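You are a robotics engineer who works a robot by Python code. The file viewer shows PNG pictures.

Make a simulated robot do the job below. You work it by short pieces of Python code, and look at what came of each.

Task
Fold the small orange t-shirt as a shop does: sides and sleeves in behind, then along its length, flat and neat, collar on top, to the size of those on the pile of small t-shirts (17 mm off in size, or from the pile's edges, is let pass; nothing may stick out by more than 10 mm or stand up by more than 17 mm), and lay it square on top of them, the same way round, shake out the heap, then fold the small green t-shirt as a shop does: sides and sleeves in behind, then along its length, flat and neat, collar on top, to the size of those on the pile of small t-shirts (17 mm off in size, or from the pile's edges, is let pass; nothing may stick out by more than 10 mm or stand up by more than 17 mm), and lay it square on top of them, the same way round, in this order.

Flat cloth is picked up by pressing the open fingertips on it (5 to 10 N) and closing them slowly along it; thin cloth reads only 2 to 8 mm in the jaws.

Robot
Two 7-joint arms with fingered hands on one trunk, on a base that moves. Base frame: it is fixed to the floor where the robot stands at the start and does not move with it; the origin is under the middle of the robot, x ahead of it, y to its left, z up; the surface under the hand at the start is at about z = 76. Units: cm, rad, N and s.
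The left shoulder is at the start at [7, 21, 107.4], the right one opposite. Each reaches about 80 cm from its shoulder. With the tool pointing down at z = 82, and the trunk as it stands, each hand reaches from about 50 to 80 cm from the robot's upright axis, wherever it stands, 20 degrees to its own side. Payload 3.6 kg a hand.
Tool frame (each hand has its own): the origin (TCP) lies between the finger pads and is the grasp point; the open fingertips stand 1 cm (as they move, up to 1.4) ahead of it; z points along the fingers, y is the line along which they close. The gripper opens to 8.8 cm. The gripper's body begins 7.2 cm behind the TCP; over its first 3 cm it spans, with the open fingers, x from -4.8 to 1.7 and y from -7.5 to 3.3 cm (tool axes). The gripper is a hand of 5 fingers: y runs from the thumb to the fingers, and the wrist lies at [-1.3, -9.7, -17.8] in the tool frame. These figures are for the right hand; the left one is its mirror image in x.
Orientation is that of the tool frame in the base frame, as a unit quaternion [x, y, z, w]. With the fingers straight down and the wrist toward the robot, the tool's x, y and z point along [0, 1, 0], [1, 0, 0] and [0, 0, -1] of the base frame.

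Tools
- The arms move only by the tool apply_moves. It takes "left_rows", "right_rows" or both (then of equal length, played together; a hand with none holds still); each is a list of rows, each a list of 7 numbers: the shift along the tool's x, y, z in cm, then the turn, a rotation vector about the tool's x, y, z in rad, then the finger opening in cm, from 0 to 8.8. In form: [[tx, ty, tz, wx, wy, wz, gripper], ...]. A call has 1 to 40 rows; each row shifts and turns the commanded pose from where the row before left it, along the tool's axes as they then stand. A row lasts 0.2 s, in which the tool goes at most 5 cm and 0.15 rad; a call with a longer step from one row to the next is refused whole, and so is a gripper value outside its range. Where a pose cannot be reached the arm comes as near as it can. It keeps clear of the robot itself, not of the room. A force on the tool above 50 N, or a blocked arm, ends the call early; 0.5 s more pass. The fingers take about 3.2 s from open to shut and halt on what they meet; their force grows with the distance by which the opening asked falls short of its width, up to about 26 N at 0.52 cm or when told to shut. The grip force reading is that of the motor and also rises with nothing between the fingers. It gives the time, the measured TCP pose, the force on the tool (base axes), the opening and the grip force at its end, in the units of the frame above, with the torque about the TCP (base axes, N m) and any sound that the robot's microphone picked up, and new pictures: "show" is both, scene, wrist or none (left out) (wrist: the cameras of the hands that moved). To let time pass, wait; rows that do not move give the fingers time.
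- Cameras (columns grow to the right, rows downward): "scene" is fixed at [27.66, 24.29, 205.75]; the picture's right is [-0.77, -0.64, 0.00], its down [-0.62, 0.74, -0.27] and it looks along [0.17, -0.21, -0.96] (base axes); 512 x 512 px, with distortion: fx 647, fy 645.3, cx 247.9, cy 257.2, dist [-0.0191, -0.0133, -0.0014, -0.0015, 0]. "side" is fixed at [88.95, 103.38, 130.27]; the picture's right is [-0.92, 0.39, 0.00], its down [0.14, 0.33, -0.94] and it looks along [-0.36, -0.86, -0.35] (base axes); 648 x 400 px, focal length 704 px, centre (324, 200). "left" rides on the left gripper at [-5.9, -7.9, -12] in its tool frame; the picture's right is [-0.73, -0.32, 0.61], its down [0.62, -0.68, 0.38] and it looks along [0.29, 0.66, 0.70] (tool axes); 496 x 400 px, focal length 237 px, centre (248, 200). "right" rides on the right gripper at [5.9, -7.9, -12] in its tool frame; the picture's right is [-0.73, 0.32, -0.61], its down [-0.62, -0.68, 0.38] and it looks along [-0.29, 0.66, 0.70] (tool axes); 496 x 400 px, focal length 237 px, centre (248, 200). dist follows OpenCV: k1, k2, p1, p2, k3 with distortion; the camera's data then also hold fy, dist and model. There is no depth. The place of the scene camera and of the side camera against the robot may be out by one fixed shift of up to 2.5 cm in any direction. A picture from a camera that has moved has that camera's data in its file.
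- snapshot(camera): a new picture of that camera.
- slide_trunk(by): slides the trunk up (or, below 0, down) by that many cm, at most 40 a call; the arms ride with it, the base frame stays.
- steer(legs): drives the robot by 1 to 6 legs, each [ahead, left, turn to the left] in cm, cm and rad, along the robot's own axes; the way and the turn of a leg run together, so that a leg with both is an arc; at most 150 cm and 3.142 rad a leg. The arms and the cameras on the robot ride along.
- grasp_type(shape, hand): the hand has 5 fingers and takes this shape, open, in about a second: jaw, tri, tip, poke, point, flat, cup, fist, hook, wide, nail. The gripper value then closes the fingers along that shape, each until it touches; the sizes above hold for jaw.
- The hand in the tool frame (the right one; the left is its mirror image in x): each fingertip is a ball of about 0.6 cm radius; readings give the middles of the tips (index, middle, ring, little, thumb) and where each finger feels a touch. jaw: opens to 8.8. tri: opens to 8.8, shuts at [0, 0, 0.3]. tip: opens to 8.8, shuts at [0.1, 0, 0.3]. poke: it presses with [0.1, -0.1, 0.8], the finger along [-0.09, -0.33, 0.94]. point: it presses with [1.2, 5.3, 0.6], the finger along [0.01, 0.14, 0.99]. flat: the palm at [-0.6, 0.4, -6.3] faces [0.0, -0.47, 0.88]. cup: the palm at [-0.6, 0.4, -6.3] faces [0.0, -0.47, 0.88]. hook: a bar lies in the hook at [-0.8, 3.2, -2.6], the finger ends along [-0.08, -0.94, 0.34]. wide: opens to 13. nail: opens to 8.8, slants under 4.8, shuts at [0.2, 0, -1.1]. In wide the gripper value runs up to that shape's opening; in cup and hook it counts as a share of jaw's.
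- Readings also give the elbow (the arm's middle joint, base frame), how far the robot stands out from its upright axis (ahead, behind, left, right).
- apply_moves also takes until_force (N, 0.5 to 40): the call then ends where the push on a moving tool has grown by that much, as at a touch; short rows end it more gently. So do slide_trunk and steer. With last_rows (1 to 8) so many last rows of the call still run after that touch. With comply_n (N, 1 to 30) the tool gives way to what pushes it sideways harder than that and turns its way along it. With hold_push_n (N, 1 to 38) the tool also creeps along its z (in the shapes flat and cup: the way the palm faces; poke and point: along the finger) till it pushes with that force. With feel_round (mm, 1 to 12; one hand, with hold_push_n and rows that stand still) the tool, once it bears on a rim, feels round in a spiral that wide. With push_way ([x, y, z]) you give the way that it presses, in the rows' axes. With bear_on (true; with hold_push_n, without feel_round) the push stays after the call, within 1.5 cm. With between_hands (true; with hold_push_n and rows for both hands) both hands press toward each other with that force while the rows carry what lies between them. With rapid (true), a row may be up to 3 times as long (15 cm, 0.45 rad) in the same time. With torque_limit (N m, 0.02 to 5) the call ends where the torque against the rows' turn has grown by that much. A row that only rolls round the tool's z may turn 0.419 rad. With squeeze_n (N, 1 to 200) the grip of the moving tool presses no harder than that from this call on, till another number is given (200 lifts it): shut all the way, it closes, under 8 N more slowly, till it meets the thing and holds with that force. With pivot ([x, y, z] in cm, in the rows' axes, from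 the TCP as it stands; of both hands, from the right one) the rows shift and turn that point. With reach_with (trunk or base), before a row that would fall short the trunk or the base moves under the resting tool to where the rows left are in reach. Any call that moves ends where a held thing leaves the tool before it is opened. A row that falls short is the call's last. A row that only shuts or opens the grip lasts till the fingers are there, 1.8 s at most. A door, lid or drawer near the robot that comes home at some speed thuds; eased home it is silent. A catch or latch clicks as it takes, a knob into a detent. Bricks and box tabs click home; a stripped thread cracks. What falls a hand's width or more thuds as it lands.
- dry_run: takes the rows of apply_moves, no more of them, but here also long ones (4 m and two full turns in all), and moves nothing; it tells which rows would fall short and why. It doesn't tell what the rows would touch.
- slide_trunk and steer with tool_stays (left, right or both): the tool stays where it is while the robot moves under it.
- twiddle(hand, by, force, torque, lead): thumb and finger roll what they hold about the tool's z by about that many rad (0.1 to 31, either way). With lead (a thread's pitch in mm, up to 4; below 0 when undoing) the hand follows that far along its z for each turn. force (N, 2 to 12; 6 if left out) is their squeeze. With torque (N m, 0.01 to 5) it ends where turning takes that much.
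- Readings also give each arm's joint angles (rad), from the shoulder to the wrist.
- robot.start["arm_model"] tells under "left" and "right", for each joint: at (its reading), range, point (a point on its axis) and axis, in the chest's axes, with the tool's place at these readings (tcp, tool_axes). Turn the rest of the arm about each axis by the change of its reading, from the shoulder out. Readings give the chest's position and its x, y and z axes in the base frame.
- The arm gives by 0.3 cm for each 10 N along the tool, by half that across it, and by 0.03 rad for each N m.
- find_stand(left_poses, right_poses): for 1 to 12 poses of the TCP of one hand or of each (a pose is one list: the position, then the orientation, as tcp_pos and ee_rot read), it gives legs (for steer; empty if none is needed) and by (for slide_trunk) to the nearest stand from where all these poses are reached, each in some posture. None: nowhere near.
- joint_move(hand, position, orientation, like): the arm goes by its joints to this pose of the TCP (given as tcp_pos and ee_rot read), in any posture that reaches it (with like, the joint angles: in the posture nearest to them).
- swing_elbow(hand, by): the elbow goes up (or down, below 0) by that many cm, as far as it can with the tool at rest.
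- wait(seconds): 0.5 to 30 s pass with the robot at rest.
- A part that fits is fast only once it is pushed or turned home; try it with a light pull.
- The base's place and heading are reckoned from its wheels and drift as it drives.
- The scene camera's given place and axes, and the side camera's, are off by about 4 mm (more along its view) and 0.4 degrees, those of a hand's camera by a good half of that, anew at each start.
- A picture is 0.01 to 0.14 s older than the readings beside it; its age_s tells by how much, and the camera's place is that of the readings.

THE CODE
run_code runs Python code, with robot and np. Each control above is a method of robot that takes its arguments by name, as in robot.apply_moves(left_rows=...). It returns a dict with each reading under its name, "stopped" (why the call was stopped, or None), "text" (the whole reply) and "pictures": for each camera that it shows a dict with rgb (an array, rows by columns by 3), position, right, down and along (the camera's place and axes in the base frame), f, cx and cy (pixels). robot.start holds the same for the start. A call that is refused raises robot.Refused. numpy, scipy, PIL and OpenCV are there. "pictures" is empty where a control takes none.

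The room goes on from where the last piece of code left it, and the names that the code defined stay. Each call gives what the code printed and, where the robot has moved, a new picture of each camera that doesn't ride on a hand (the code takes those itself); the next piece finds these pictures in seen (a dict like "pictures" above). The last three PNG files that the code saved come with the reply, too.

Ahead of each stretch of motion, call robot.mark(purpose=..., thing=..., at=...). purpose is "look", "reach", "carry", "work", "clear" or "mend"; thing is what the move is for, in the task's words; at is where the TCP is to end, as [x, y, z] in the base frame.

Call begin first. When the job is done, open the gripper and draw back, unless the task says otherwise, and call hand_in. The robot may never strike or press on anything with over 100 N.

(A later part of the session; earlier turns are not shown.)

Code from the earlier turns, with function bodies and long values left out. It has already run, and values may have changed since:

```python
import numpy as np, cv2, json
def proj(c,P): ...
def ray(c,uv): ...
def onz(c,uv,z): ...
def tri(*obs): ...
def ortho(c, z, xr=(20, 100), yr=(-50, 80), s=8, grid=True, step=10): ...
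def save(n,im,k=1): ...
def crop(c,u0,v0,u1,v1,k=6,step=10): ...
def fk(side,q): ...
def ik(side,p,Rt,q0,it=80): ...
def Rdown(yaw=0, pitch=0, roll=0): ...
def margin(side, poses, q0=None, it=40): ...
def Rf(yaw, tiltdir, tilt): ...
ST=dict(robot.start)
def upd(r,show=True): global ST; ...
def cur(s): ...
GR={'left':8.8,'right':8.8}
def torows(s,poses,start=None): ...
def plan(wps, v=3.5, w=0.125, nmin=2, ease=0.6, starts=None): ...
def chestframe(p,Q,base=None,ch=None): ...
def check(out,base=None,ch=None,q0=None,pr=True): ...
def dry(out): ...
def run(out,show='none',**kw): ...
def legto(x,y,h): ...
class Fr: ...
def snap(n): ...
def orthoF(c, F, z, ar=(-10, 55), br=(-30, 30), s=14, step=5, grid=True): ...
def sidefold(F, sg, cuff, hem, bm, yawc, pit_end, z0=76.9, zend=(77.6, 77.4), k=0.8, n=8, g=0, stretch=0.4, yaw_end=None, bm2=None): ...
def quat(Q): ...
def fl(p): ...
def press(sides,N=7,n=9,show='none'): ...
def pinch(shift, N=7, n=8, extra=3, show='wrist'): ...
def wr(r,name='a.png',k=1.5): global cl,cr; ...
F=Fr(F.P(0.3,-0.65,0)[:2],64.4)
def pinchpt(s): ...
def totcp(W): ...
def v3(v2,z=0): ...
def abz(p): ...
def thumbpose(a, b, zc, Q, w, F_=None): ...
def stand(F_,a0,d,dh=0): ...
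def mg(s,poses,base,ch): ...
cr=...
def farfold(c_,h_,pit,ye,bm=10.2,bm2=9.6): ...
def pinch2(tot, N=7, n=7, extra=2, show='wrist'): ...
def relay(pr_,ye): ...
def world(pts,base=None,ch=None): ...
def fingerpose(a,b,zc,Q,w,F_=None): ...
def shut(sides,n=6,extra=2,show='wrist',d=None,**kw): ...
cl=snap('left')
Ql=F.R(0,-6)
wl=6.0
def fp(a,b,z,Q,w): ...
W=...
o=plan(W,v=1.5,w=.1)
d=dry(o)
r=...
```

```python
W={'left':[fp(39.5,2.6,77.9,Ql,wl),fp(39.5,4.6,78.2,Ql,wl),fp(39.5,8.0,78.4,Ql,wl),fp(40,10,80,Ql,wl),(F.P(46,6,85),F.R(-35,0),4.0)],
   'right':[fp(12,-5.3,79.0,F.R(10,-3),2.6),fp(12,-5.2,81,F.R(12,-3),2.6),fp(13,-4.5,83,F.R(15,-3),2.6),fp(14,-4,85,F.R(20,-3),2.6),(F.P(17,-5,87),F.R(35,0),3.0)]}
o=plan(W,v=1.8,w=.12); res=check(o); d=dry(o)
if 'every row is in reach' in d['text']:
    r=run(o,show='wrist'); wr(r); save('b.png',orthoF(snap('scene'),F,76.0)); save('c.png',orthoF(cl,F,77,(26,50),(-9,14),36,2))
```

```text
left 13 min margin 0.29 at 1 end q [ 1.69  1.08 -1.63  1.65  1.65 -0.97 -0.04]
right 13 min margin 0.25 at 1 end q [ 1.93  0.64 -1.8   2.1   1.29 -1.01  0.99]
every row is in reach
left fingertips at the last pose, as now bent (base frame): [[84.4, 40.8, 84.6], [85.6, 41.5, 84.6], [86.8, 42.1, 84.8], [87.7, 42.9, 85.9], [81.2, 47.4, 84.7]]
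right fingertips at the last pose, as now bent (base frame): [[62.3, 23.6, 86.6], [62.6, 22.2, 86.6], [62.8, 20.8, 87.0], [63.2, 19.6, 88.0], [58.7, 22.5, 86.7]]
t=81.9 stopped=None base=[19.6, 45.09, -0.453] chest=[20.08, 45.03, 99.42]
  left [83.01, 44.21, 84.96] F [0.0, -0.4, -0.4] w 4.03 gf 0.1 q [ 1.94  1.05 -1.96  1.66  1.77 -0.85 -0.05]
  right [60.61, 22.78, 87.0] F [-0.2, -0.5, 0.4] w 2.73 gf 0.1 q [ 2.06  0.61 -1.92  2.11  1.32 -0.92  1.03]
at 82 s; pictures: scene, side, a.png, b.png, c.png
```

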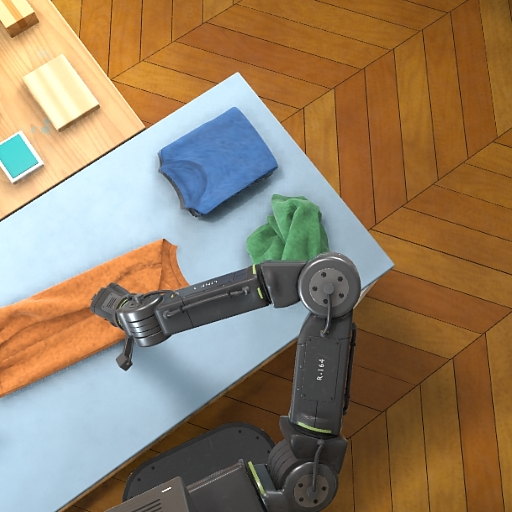

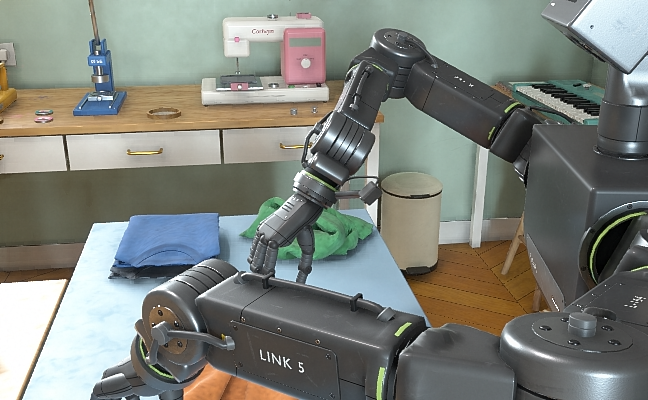

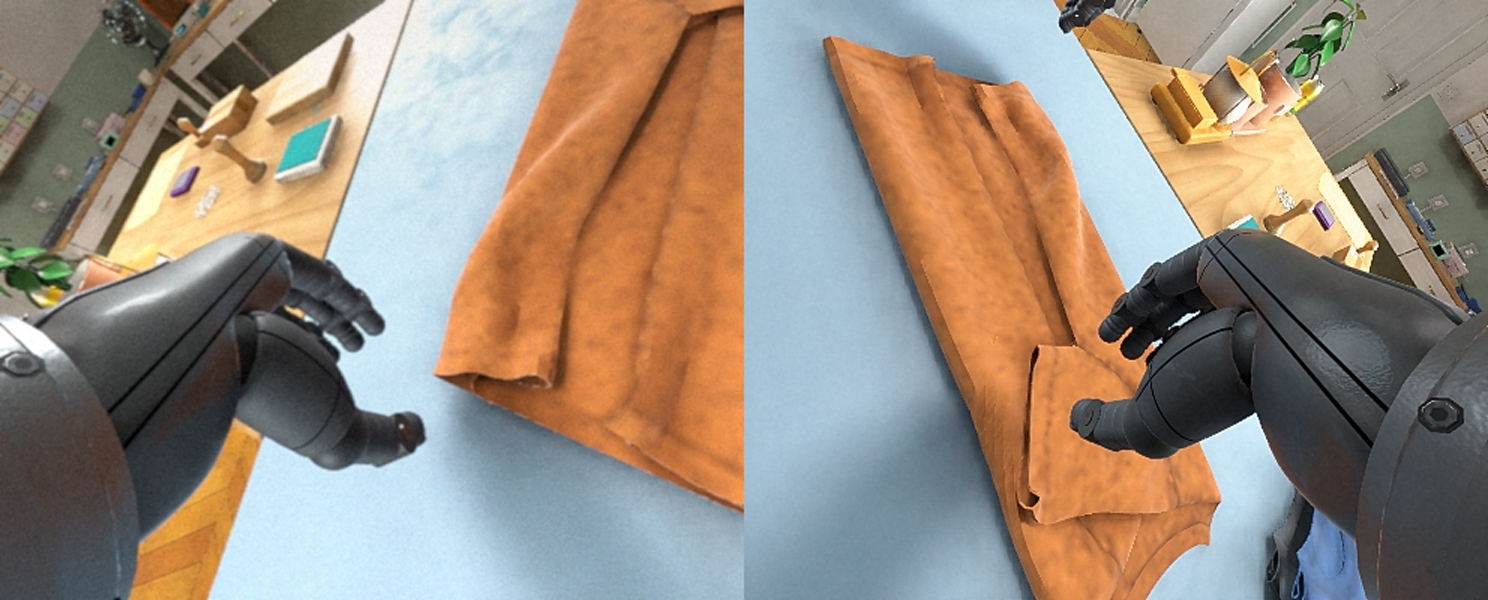

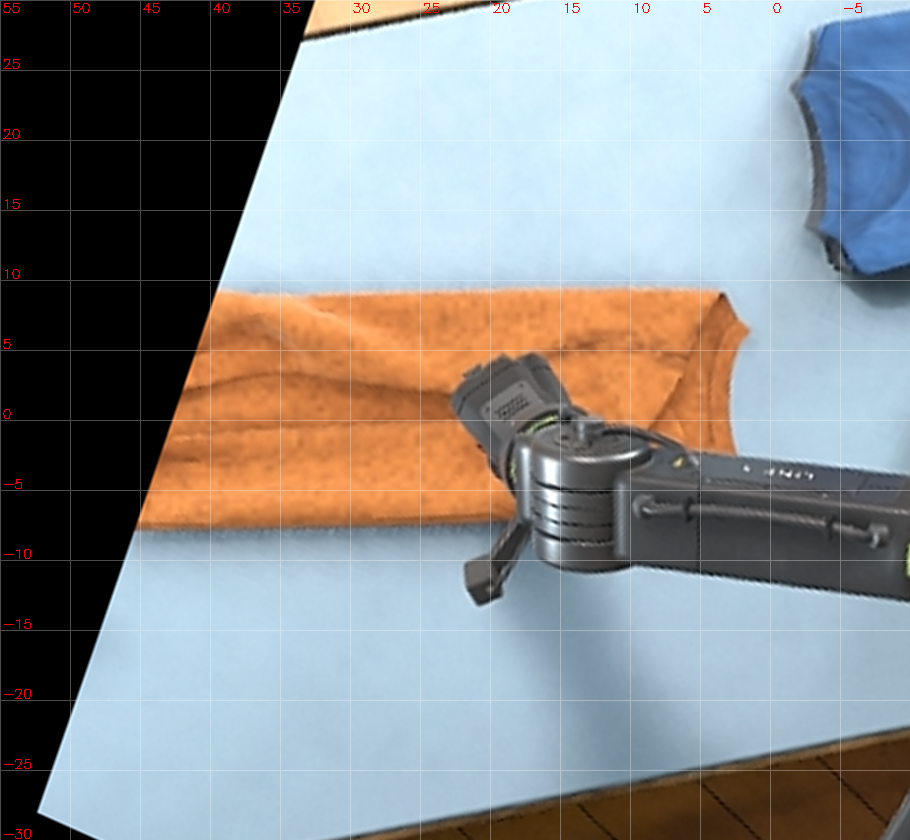

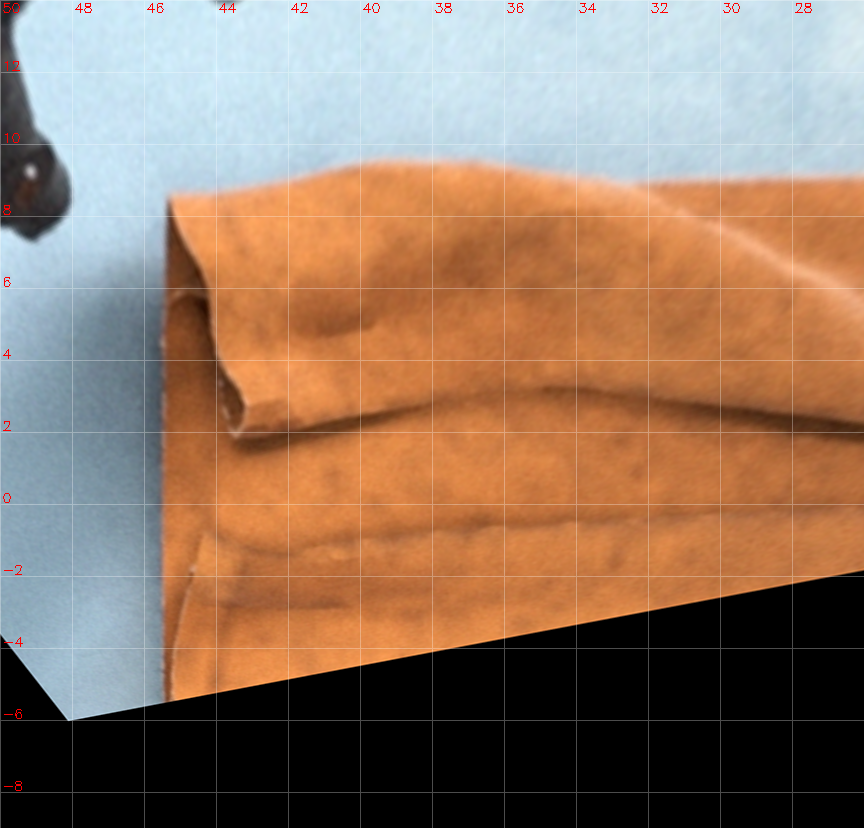

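```python
save('a.png',orthoF(cr,F,76.6,(-4,24),(-12,12),34,2))
def Rb(F_,yaw,t): return Rf(F_.h+yaw,F_.ang+180,t)   # t>0: fingertips lean toward the collar end (-a)
def tabdist(p): return (p[0]-26.6)*.969-(p[1]+21.8)*.246
B0=ST['robot x, y, heading']; et=np.array([.246,.969])
for ch in (99.5,107):
  for y in (63,75):
    print(ch,y,'start',mg('left',[(F.P(4,6.9,77),F.R(-40)),(F.P(4,6.9,77),F.R(-y)),(F.P(16,6.9,92),Rb(F,-y,10)),(F.P(24,6.9,93),Rb(F,-y,20))],B0,ch),mg('right',[(F.P(4,-6.2,77),F.R(40)),(F.P(4,-6.2,77),F.R(y)),(F.P(16,-6.2,92),Rb(F,y,10)),(F.P(24,-6.2,93),Rb(F,y,20))],B0,ch))
    for sh in (0,10,16,22):
        B=[B0[0]+et[0]*sh-.5*(sh>0),B0[1]+et[1]*sh,B0[2]]
        print('   shift',sh,'L',mg('left',[(F.P(24,6.9,93),Rb(F,-y,20)),(F.P(40,6.9,81),Rb(F,-y,45)),(F.P(45,6.9,81),Rb(F,-y,45))],B,ch),'R',mg('right',[(F.P(24,-6.2,93),Rb(F,y,20)),(F.P(40,-6.2,81),Rb(F,y,30)),(F.P(40,-6.2,81),Rb(F,y,45)),(F.P(45,-6.2,81),Rb(F,y,30))],B,ch))
```

```text
99.5 63 start [0.38 0.37 0.44 0.44] [0.3  0.44 0.37 0.33]
   shift 0 L [0.45 0.22 0.13] R [  0.33  -0.89 -10.82 -10.73]
   shift 10 L [0.5  0.35 0.27] R [0.3  0.28 0.07 0.13]
   shift 16 L [0.5  0.42 0.34] R [0.28 0.3  0.19 0.28]
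   shift 22 L [0.34 0.49 0.39] R [0.25 0.3  0.21 0.3 ]
99.5 75 start [0.38 0.33 0.37 0.35] [0.3  0.51 0.35 0.3 ]
   shift 0 L [ 0.35  0.1  -0.46] R [  0.3   -1.17 -11.39 -11.33]
   shift 10 L [0.38 0.23 0.14] R [0.28 0.27 0.06 0.12]
   shift 16 L [0.39 0.29 0.22] R [0.25 0.3  0.17 0.27]
   shift 22 L [0.23 0.33 0.27] R [0.21 0.3  0.2  0.29]
107 63 start [0.35 0.34 0.5  0.51] [0.38 0.52 0.4  0.36]
   shift 0 L [0.56 0.2  0.09] R [  0.36  -1.06 -11.61 -11.71]
   shift 10 L [0.6  0.32 0.24] R [0.34 0.29 0.07 0.13]
   shift 16 L [0.59 0.38 0.3 ] R [0.32 0.31 0.2  0.29]
   shift 22 L [0.36 0.44 0.36] R [0.3  0.32 0.22 0.32]
107 75 start [0.35 0.28 0.44 0.4 ] [0.38 0.6  0.4  0.36]
   shift 0 L [ 0.42  0.06 -2.46] R [  0.36  -1.41 -12.17 -12.28]
   shift 10 L [0.46 0.18 0.09] R [0.33 0.29 0.07 0.13]
   shift 16 L [0.46 0.24 0.17] R [0.31 0.32 0.19 0.29]
   shift 22 L [0.26 0.28 0.22] R [0.28 0.32 0.22 0.32]
at 82 s; pictures: a.png
```

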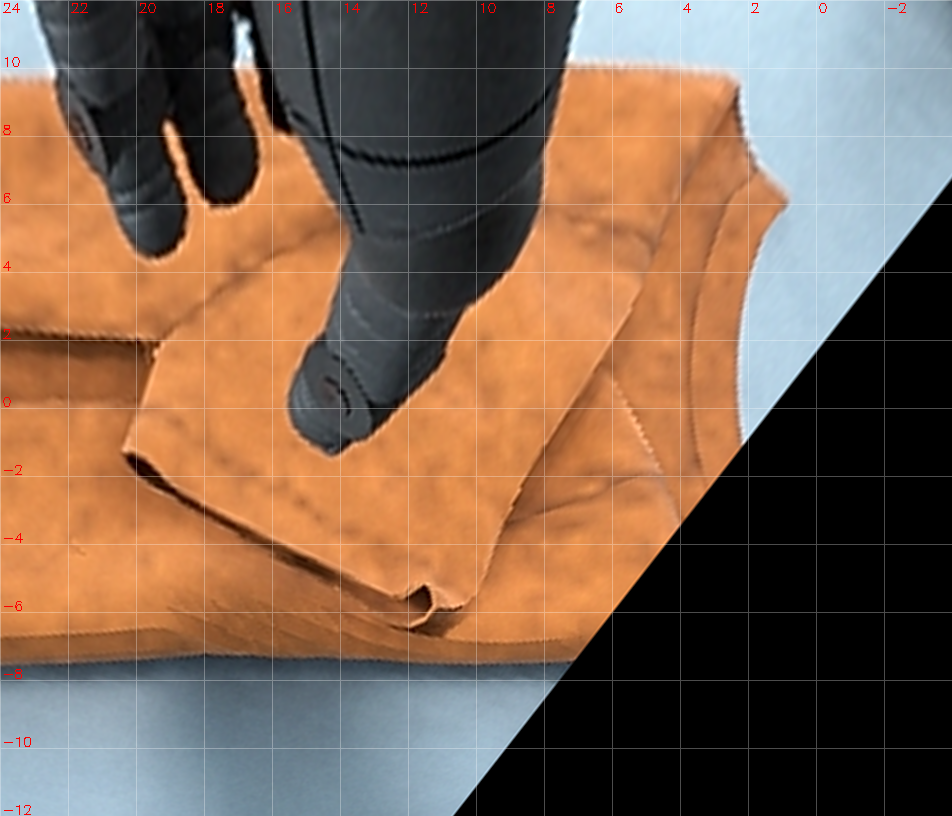

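```python
QL=Rb(F,-70,-3); QR=Rb(F,70,-6); gl=(4.0,6.7); gr=(4.1,-5.75)
W={'left':[(F.P(22,7.5,86),F.R(-55),3.2),(F.P(5,6.8,82.5),QL,2.8),(F.P(*gl,79.0),QL,2.8)],
   'right':[(F.P(6,-7,85),F.R(62),2.8),(F.P(4.1,-6,82),QR,2.8),(F.P(*gr,79.0),QR,2.8)]}
o=plan(W,v=3.5); check(o); d=dry(o)
if 'every row is in reach' in d['text']:
    robot.mark(purpose='reach',thing='small orange t-shirt, shoulder corners',at=fl(F.P(*gr,77.2)))
    r=run(o,show='wrist'); wr(r)
    save('b.png',np.hstack([orthoF(cl,F,76.3,(-3,12),(-11,12),30,2),orthoF(cr,F,76.3,(-3,12),(-11,12),30,2)]))
    for s in ('left','right'):
        p,Q=cur(s); print(s,[abz(p+Q@np.array(t)) for t in ST[s+'_fingertips']])
```

```text
left 15 min margin 0.33 at 14 end q [ 1.53 -0.07 -1.59  0.91  1.7  -0.95 -0.29]
right 15 min margin 0.33 at 4 end q [ 1.42  1.11 -1.52  2.    1.82 -0.85 -0.47]
every row is in reach
left fingertips at the last pose, as now bent (base frame): [[64.8, 3.4, 78.5], [66.2, 3.3, 78.5], [67.6, 3.0, 78.7], [68.9, 2.7, 79.9], [65.8, 8.5, 78.9]]
right fingertips at the last pose, as now bent (base frame): [[55.3, 13.2, 78.8], [56.4, 12.3, 78.7], [57.4, 11.3, 79.1], [58.3, 10.3, 80.0], [52.8, 10.0, 78.4]]
t=86.3 stopped=None base=[19.6, 45.09, -0.453] chest=[20.02, 44.83, 99.46]
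  left [65.56, 5.9, 78.91] F [0.2, -0.1, -0.7] w 2.83 gf 0.1 q [ 1.57 -0.07 -1.65  0.92  1.75 -0.92 -0.28]
  right [54.26, 11.43, 78.95] F [0.1, 0.5, 0.3] w 2.65 gf 0.1 q [ 1.78  1.1  -1.95  2.02  1.97 -0.68 -0.53]
left [array([ 1.95,  7.12, 78.51]), array([ 2.47,  8.32, 78.52]), array([ 2.81,  9.66, 78.81]), array([ 3.17, 10.96, 79.98]), array([ 5.88,  6.15, 78.82])]
right [array([ 6.19, -5.56, 78.74]), array([ 5.69, -4.27, 78.73]), array([ 5.2 , -2.93, 79.09]), array([ 4.81, -1.62, 80.08]), array([ 2.14, -6.49, 78.49])]
at 86 s; pictures: scene, side, a.png, b.png
```

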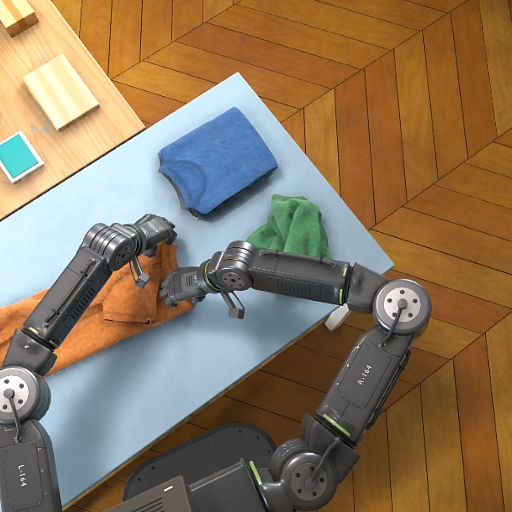

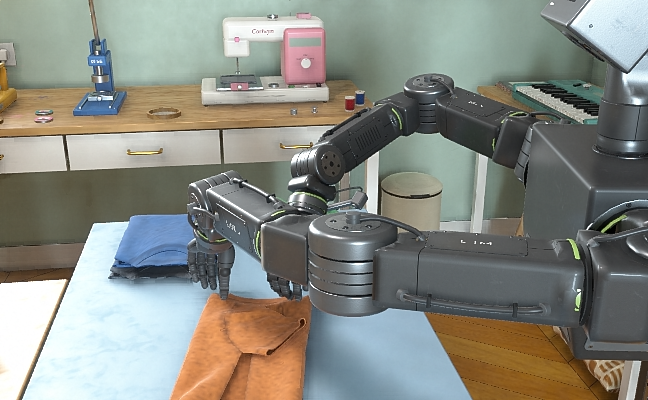

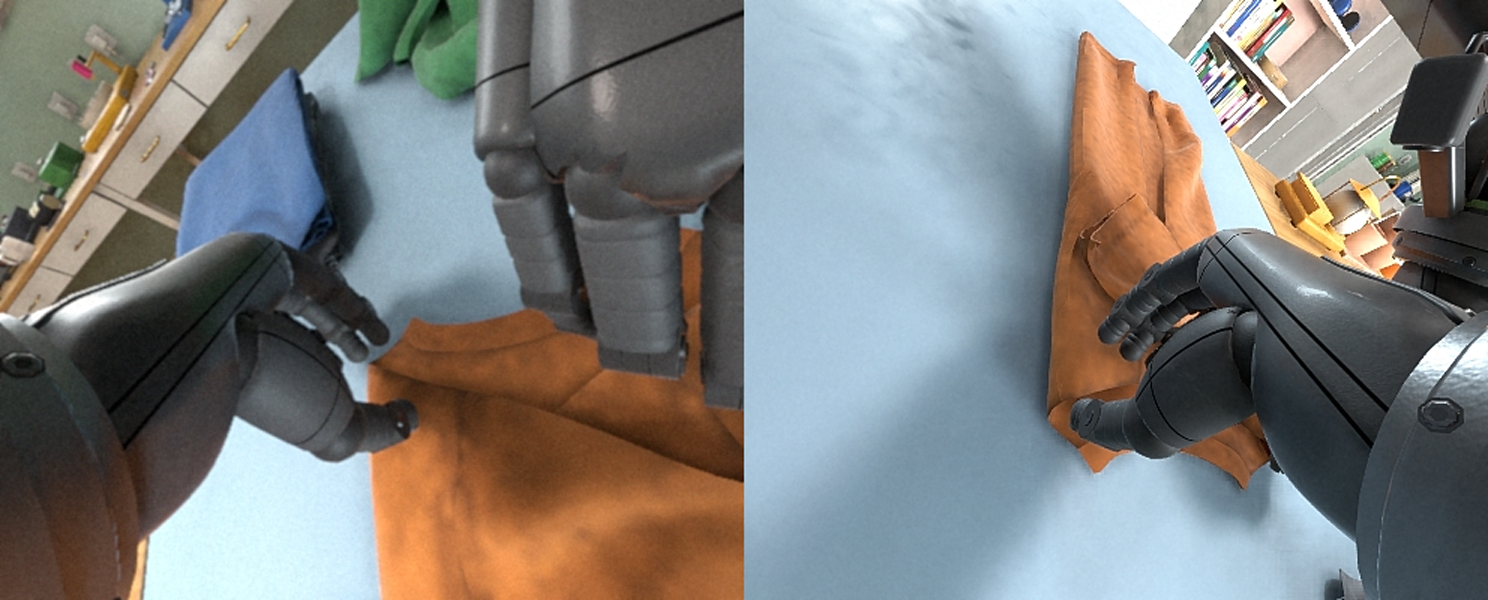

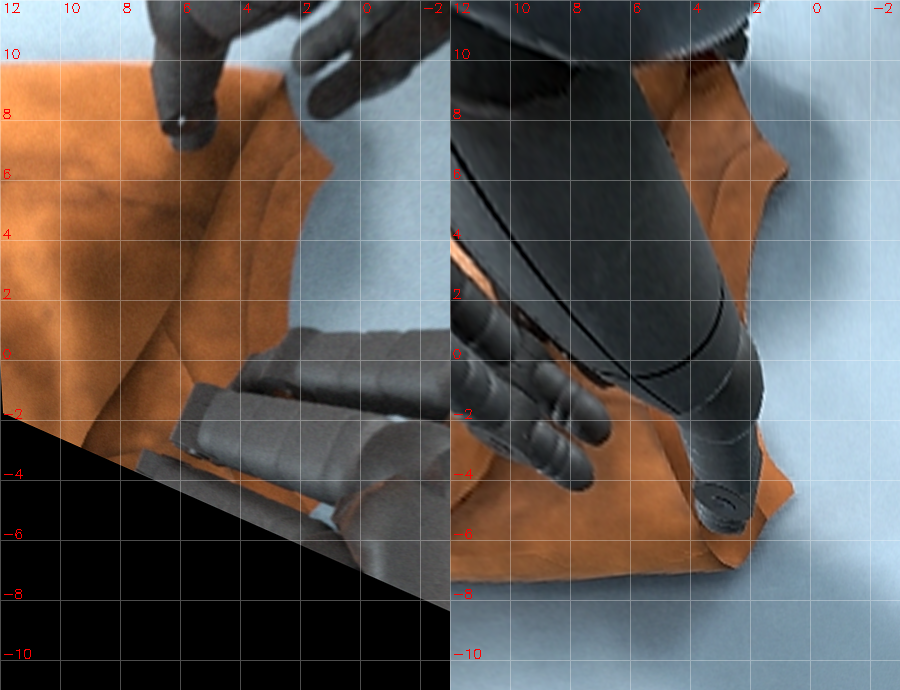

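```python
r=press(['left','right'],7,10)
if min(ST['left_force'][2],ST['right_force'][2])>4:
    r=pinch2({'left':-1.7,'right':1.2}); wr(r); print(ST['left_fingertips'],ST['right_fingertips'])
    save('b.png',orthoF(snap('scene'),F,76.0)); print(abz(pinchpt('right')),abz(pinchpt('left')))
    save('c.png',orthoF(cr,F,76.2,(0,50),(-12,14),20,2))
```

```text
t=89.0 stopped=None base=[19.6, 45.09, -0.453] chest=[19.89, 44.91, 99.47]
  left [65.58, 5.99, 77.19] F [0.5, -0.2, 7.6] w 2.63 gf 0.0 q [ 1.53 -0.07 -1.65  0.91  1.73 -0.9  -0.3 ]
  right [54.34, 11.65, 77.27] F [-0.8, -0.8, 6.9] w 2.73 gf 0.0 q [ 1.74  1.08 -1.96  2.    1.94 -0.65 -0.53]
t=91.7 stopped=None base=[19.61, 45.09, -0.451] chest=[19.92, 44.92, 99.47]
  left [65.74, 7.71, 77.04] F [-0.7, -1.1, 7.1] w 0.68 gf 26.2 q [ 1.53  0.   -1.66  1.03  1.7  -0.89 -0.25]
  right [55.28, 12.52, 77.15] F [0.7, -1.1, 7.1] w 0.47 gf 26.0 q [ 1.73  1.04 -1.95  1.99  1.93 -0.62 -0.51]
[[-0.59, 0.59, 0.19], [0.99, 1.23, 0.28], [2.27, 0.52, 0.0], [3.61, 0.65, -1.08], [0.15, 0.24, -0.3]] [[0.61, 1.02, 0.38], [-1.07, 0.53, 0.12], [-2.32, 0.29, -0.02], [-3.55, 0.48, -1.03], [0.25, 0.08, -0.03]]
[ 6.07 -5.12 77.22] [ 5.13  6.4  77.01]
at 92 s; pictures: scene, side, a.png, b.png, c.png
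```

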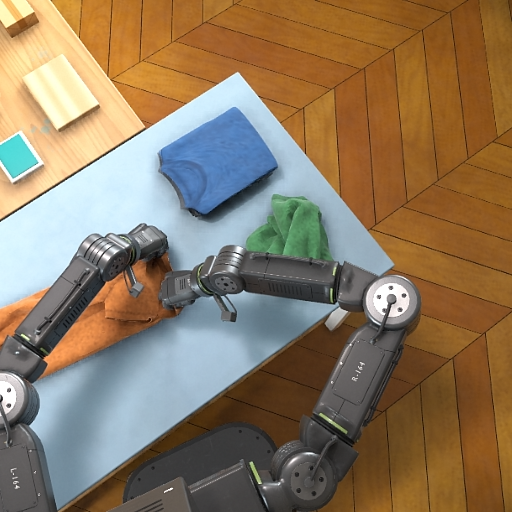

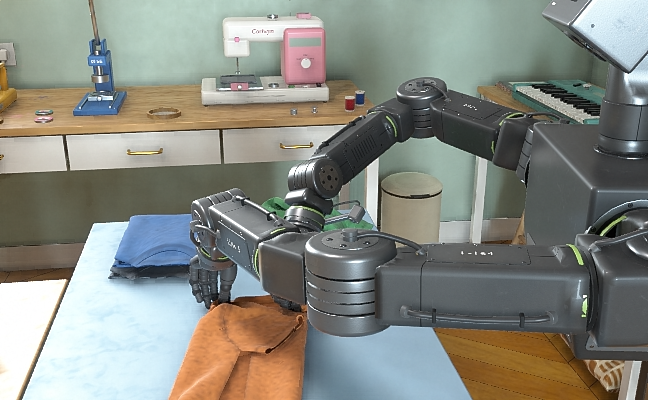

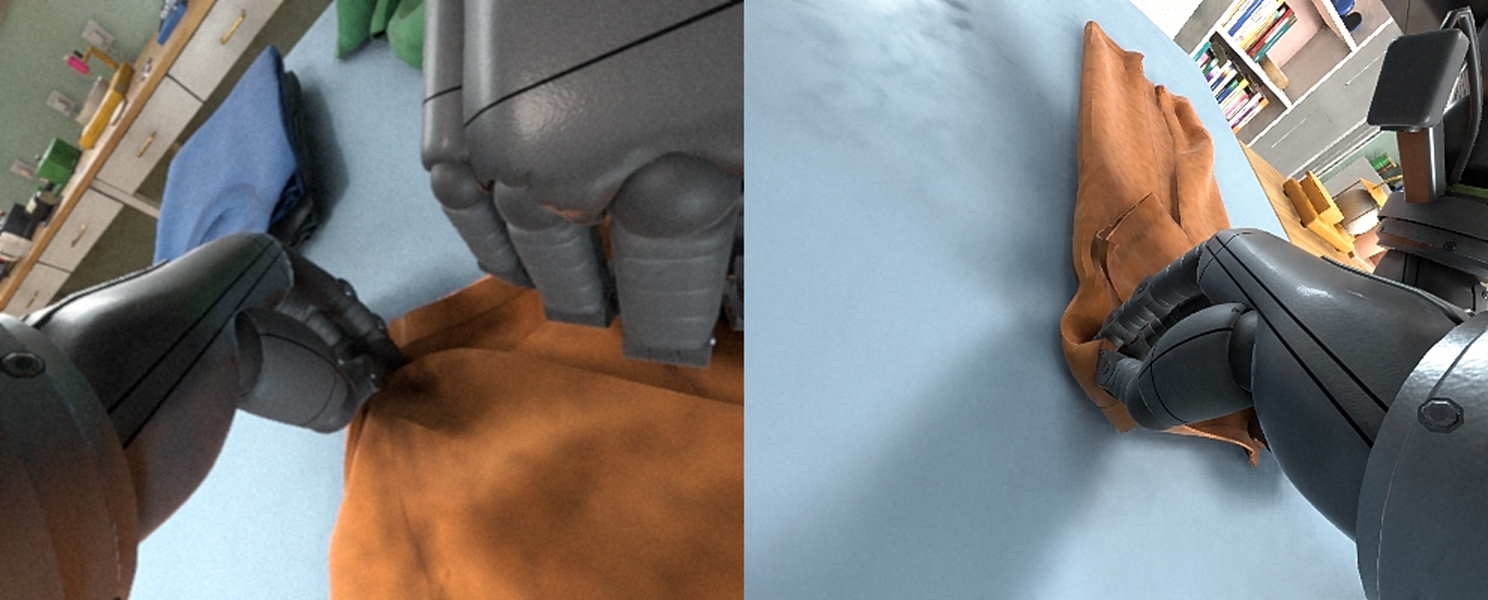

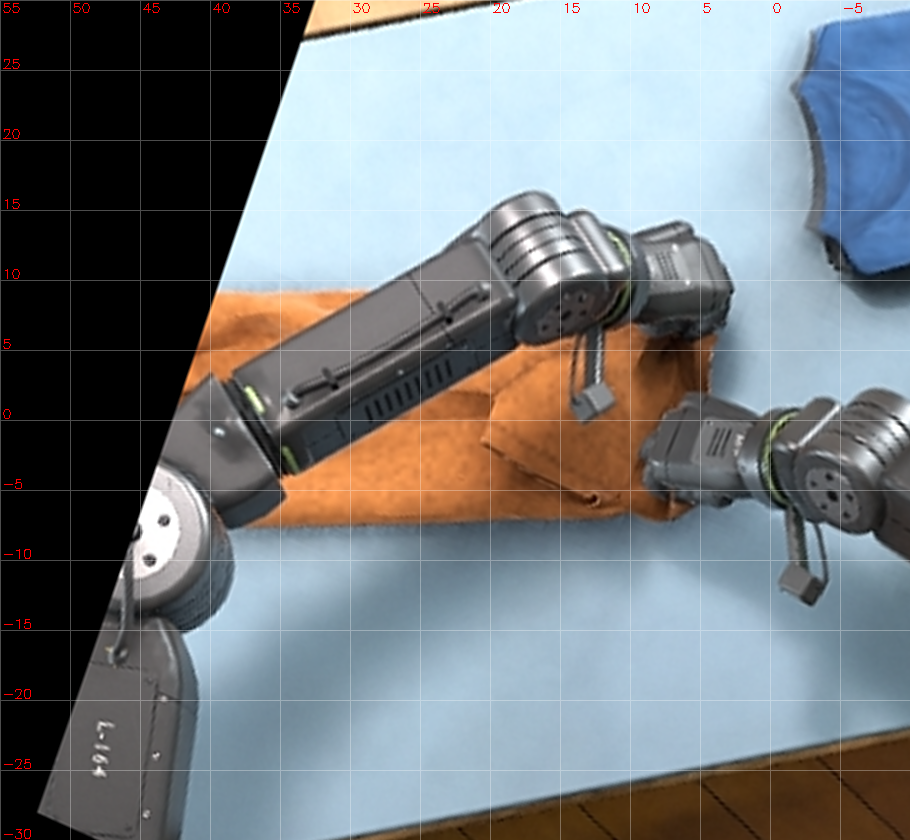

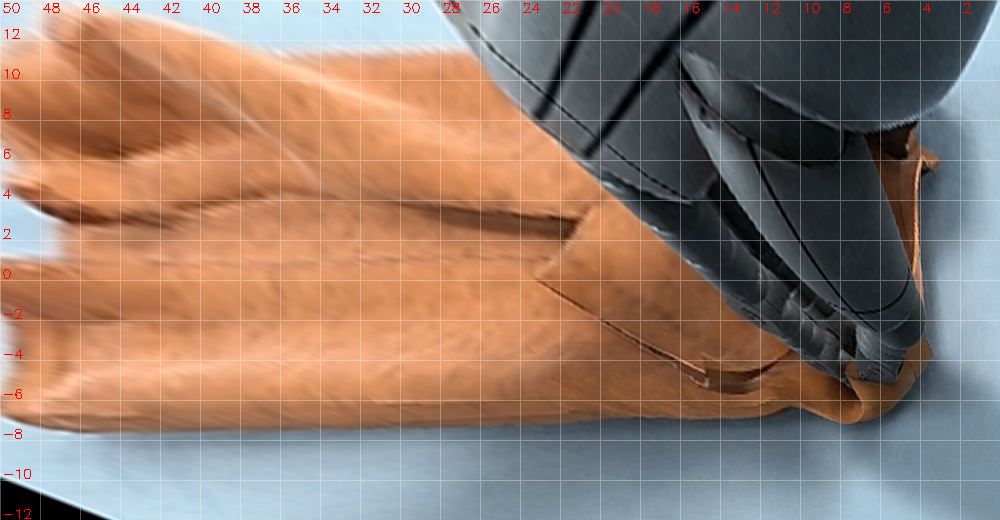

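```python
pl0,pr0=abz(pinchpt('left')),abz(pinchpt('right'))
def lenpose(a,z,t,k=1):
    return {'left':(F.P(a,pl0[1]+.15*k,z),Rb(F,-70,t),0),'right':(F.P(a+.9-.5*k,pr0[1]-.15*k,z),Rb(F,70,t),0)}
def seq(L): return {s:[x[s] for x in L] for s in L[0]}
W=seq([lenpose(5.6,80.5,0,.3),lenpose(8.5,85.5,6,.7),lenpose(14,89.5,12),lenpose(21,91.2,20)])
o=plan(totcp(W),v=2.2,w=.1); check(o); d=dry(o)
if 'every row is in reach' in d['text']:
    robot.mark(purpose='work',thing='small orange t-shirt, fold along its length',at=fl(F.P(39,-5.3,80.5)))
    r=run(o,show='wrist'); wr(r)
```

```text
left 13 min margin 0.41 at 0 end q [ 1.45  0.59 -1.23  1.44  1.94 -0.98 -0.46]
right 13 min margin 0.32 at 12 end q [ 2.13  0.33 -1.88  1.73  1.95 -1.09  0.05]
every row is in reach
left fingertips at the last pose, as now bent (base frame): [[72.1, 21.3, 90.7], [73.6, 20.5, 90.7], [75.0, 21.1, 90.6], [76.4, 21.2, 91.4], [73.0, 21.6, 91.0]]
right fingertips at the last pose, as now bent (base frame): [[61.9, 27.4, 90.2], [62.8, 26.1, 90.9], [63.6, 25.1, 91.2], [64.8, 24.6, 92.2], [61.6, 26.8, 91.0]]
t=95.6 stopped=None base=[19.6, 45.09, -0.453] chest=[20.11, 44.98, 99.77]
  left [72.79, 21.89, 90.72] F [0.2, -1.3, 1.4] w 0.23 gf 26.1 q [ 1.5   0.6  -1.31  1.44  1.99 -0.93 -0.47]
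  right [61.71, 26.48, 91.04] F [0.0, -0.5, -0.3] w 0.0 gf 25.9 q [ 2.12  0.34 -1.87  1.75  1.93 -1.1   0.07]
at 96 s; pictures: scene, side, a.png
```

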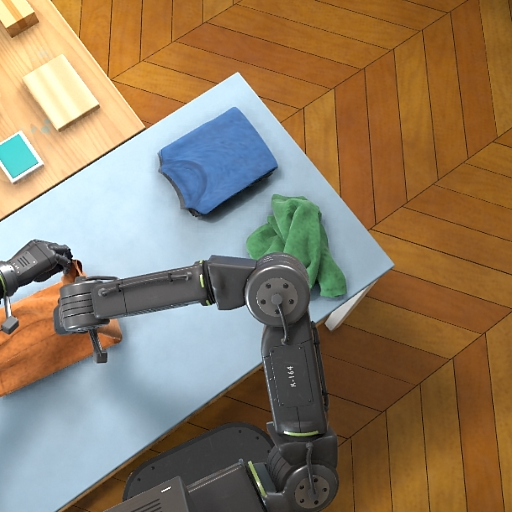

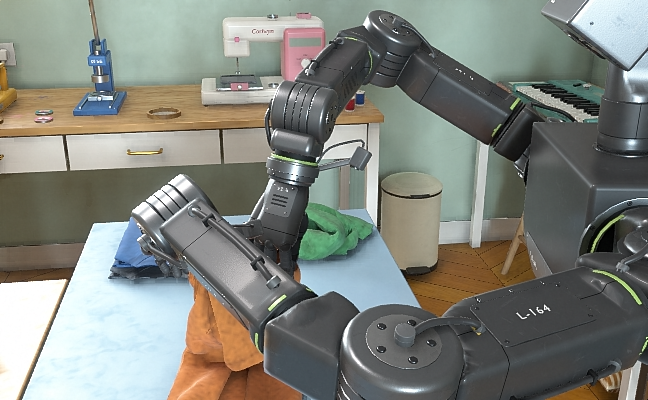

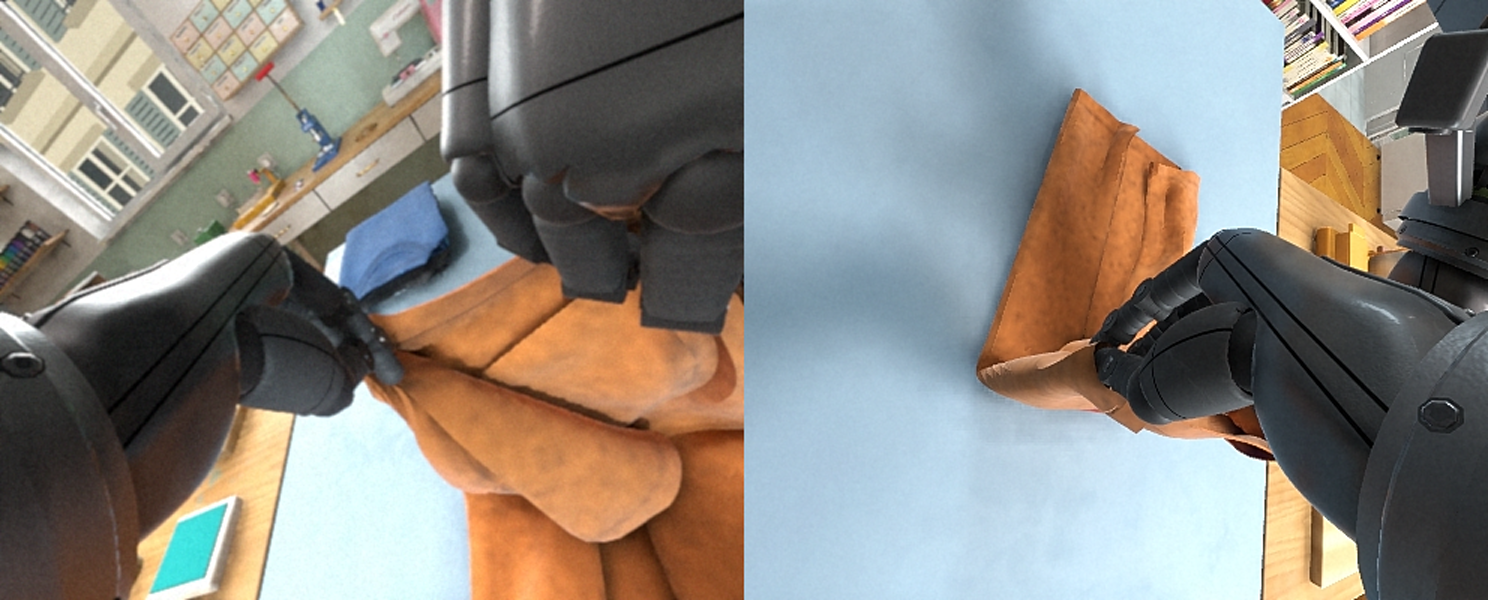

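```python
B0=ST['robot x, y, heading']; nt=np.array([.969,-.246])
t=np.array(B0[:2])+et*15-nt*1.2
print(tabdist(t),legto(t[0],t[1],B0[2]))
r=upd(robot.steer(legs=[legto(t[0],t[1],B0[2])],tool_stays='both'))
print(abz(pinchpt('left')),abz(pinchpt('right')))
cl=snap('left'); cr=snap('right'); save('a.png',np.hstack([cl['rgb'],cr['rgb']]),1.5)
save('b.png',orthoF(cr,F,76.2,(15,50),(-12,14),26,2))
```

```text
-24.4373124 [-4.218356260859639, 14.440465447362358, 0.0]
t=99.5 stopped=None base=[22.02, 60.71, -0.448] chest=[22.59, 60.09, 99.49]
  left [72.73, 22.03, 90.66] F [0.4, -0.6, 1.4] w 0.23 gf 26.1 q [ 1.55  0.11 -1.33  0.95  1.94 -0.9  -0.5 ]
  right [61.67, 26.71, 90.97] F [0.3, 0.2, -0.9] w 0.0 gf 25.8 q [ 2.11  0.7  -1.91  1.76  1.94 -1.18 -0.28]
[21.09  6.51 90.85] [21.59 -5.49 90.78]
at 100 s; pictures: scene, side, a.png, b.png
```

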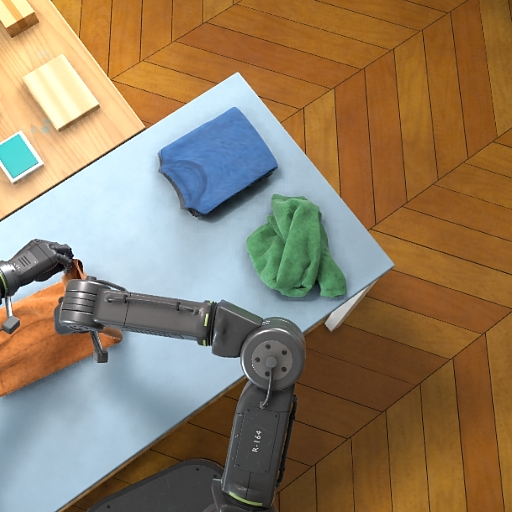

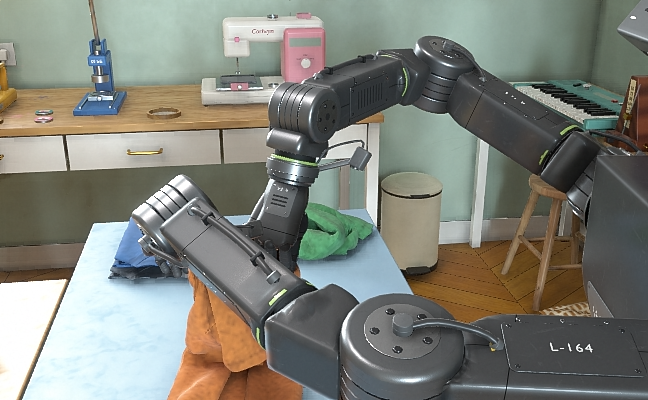

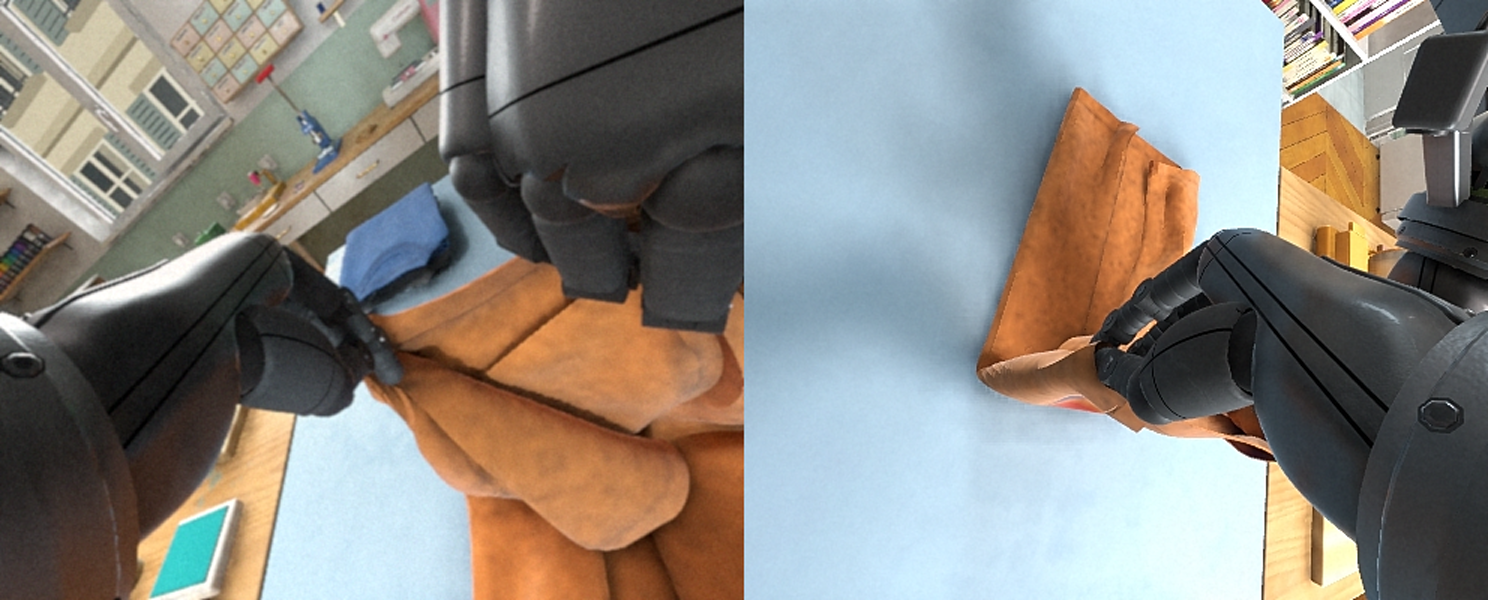

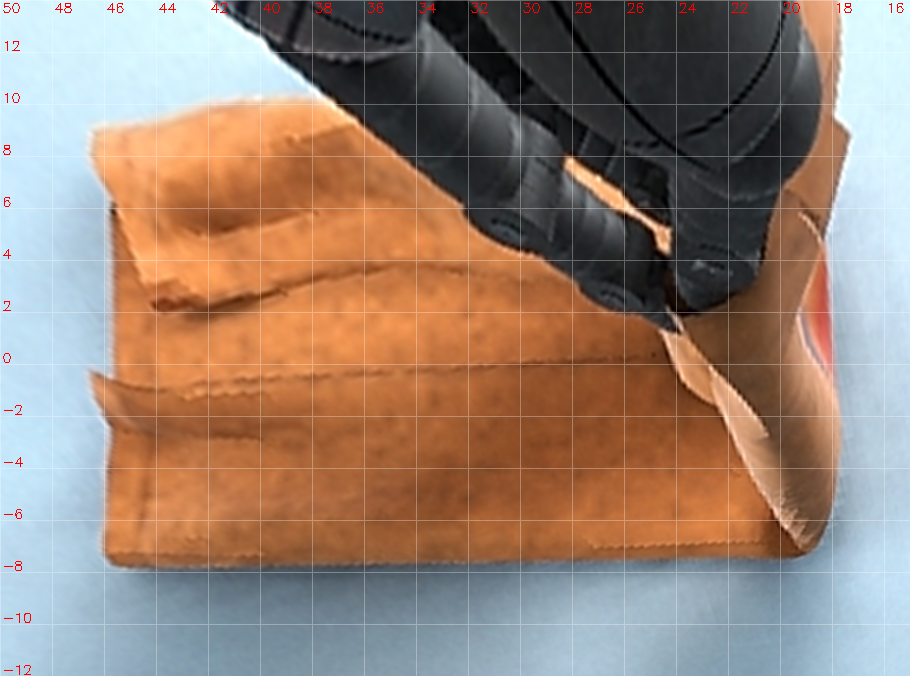

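```python
W=seq([lenpose(28,89.8,28),lenpose(34,86,37),lenpose(37.5,81.5,45)])
o=plan(totcp(W),v=2.2,w=.1); check(o); d=dry(o)
if 'every row is in reach' in d['text']:
    r=run(o,show='wrist'); wr(r); save('b.png',orthoF(snap('scene'),F,77.0,(15,50),(-12,14),26,2)); save('c.png',orthoF(cr,F,77,(15,50),(-12,14),26,2))
```

```text
left 11 min margin 0.35 at 10 end q [ 0.94  0.37 -0.68  1.06  2.04 -1.07 -1.04]
right 11 min margin 0.18 at 10 end q [ 2.02 -0.11 -2.15  1.31  1.95 -1.23 -0.06]
every row is in reach
left fingertips at the last pose, as now bent (base frame): [[79.4, 37.2, 81.1], [80.7, 35.6, 81.2], [82.0, 36.2, 80.7], [83.6, 36.5, 81.2], [80.0, 36.2, 82.4]]
right fingertips at the last pose, as now bent (base frame): [[69.1, 42.1, 80.7], [69.7, 41.0, 82.1], [70.7, 40.1, 82.5], [72.1, 40.0, 83.4], [69.0, 41.8, 81.8]]
t=102.4 stopped=None base=[22.02, 60.71, -0.448] chest=[22.66, 60.25, 99.48]
  left [79.79, 36.85, 81.02] F [0.2, -1.4, 4.0] w 0.23 gf 25.8 q [ 1.03  0.49 -0.94  1.1   2.31 -0.94 -1.11]
  right [69.06, 41.58, 81.91] F [0.0, -0.6, -1.6] w 0.0 gf 25.9 q [ 1.95 -0.07 -2.02  1.32  1.81 -1.34 -0.01]
at 104 s; pictures: scene, side, a.png, b.png, c.png
```

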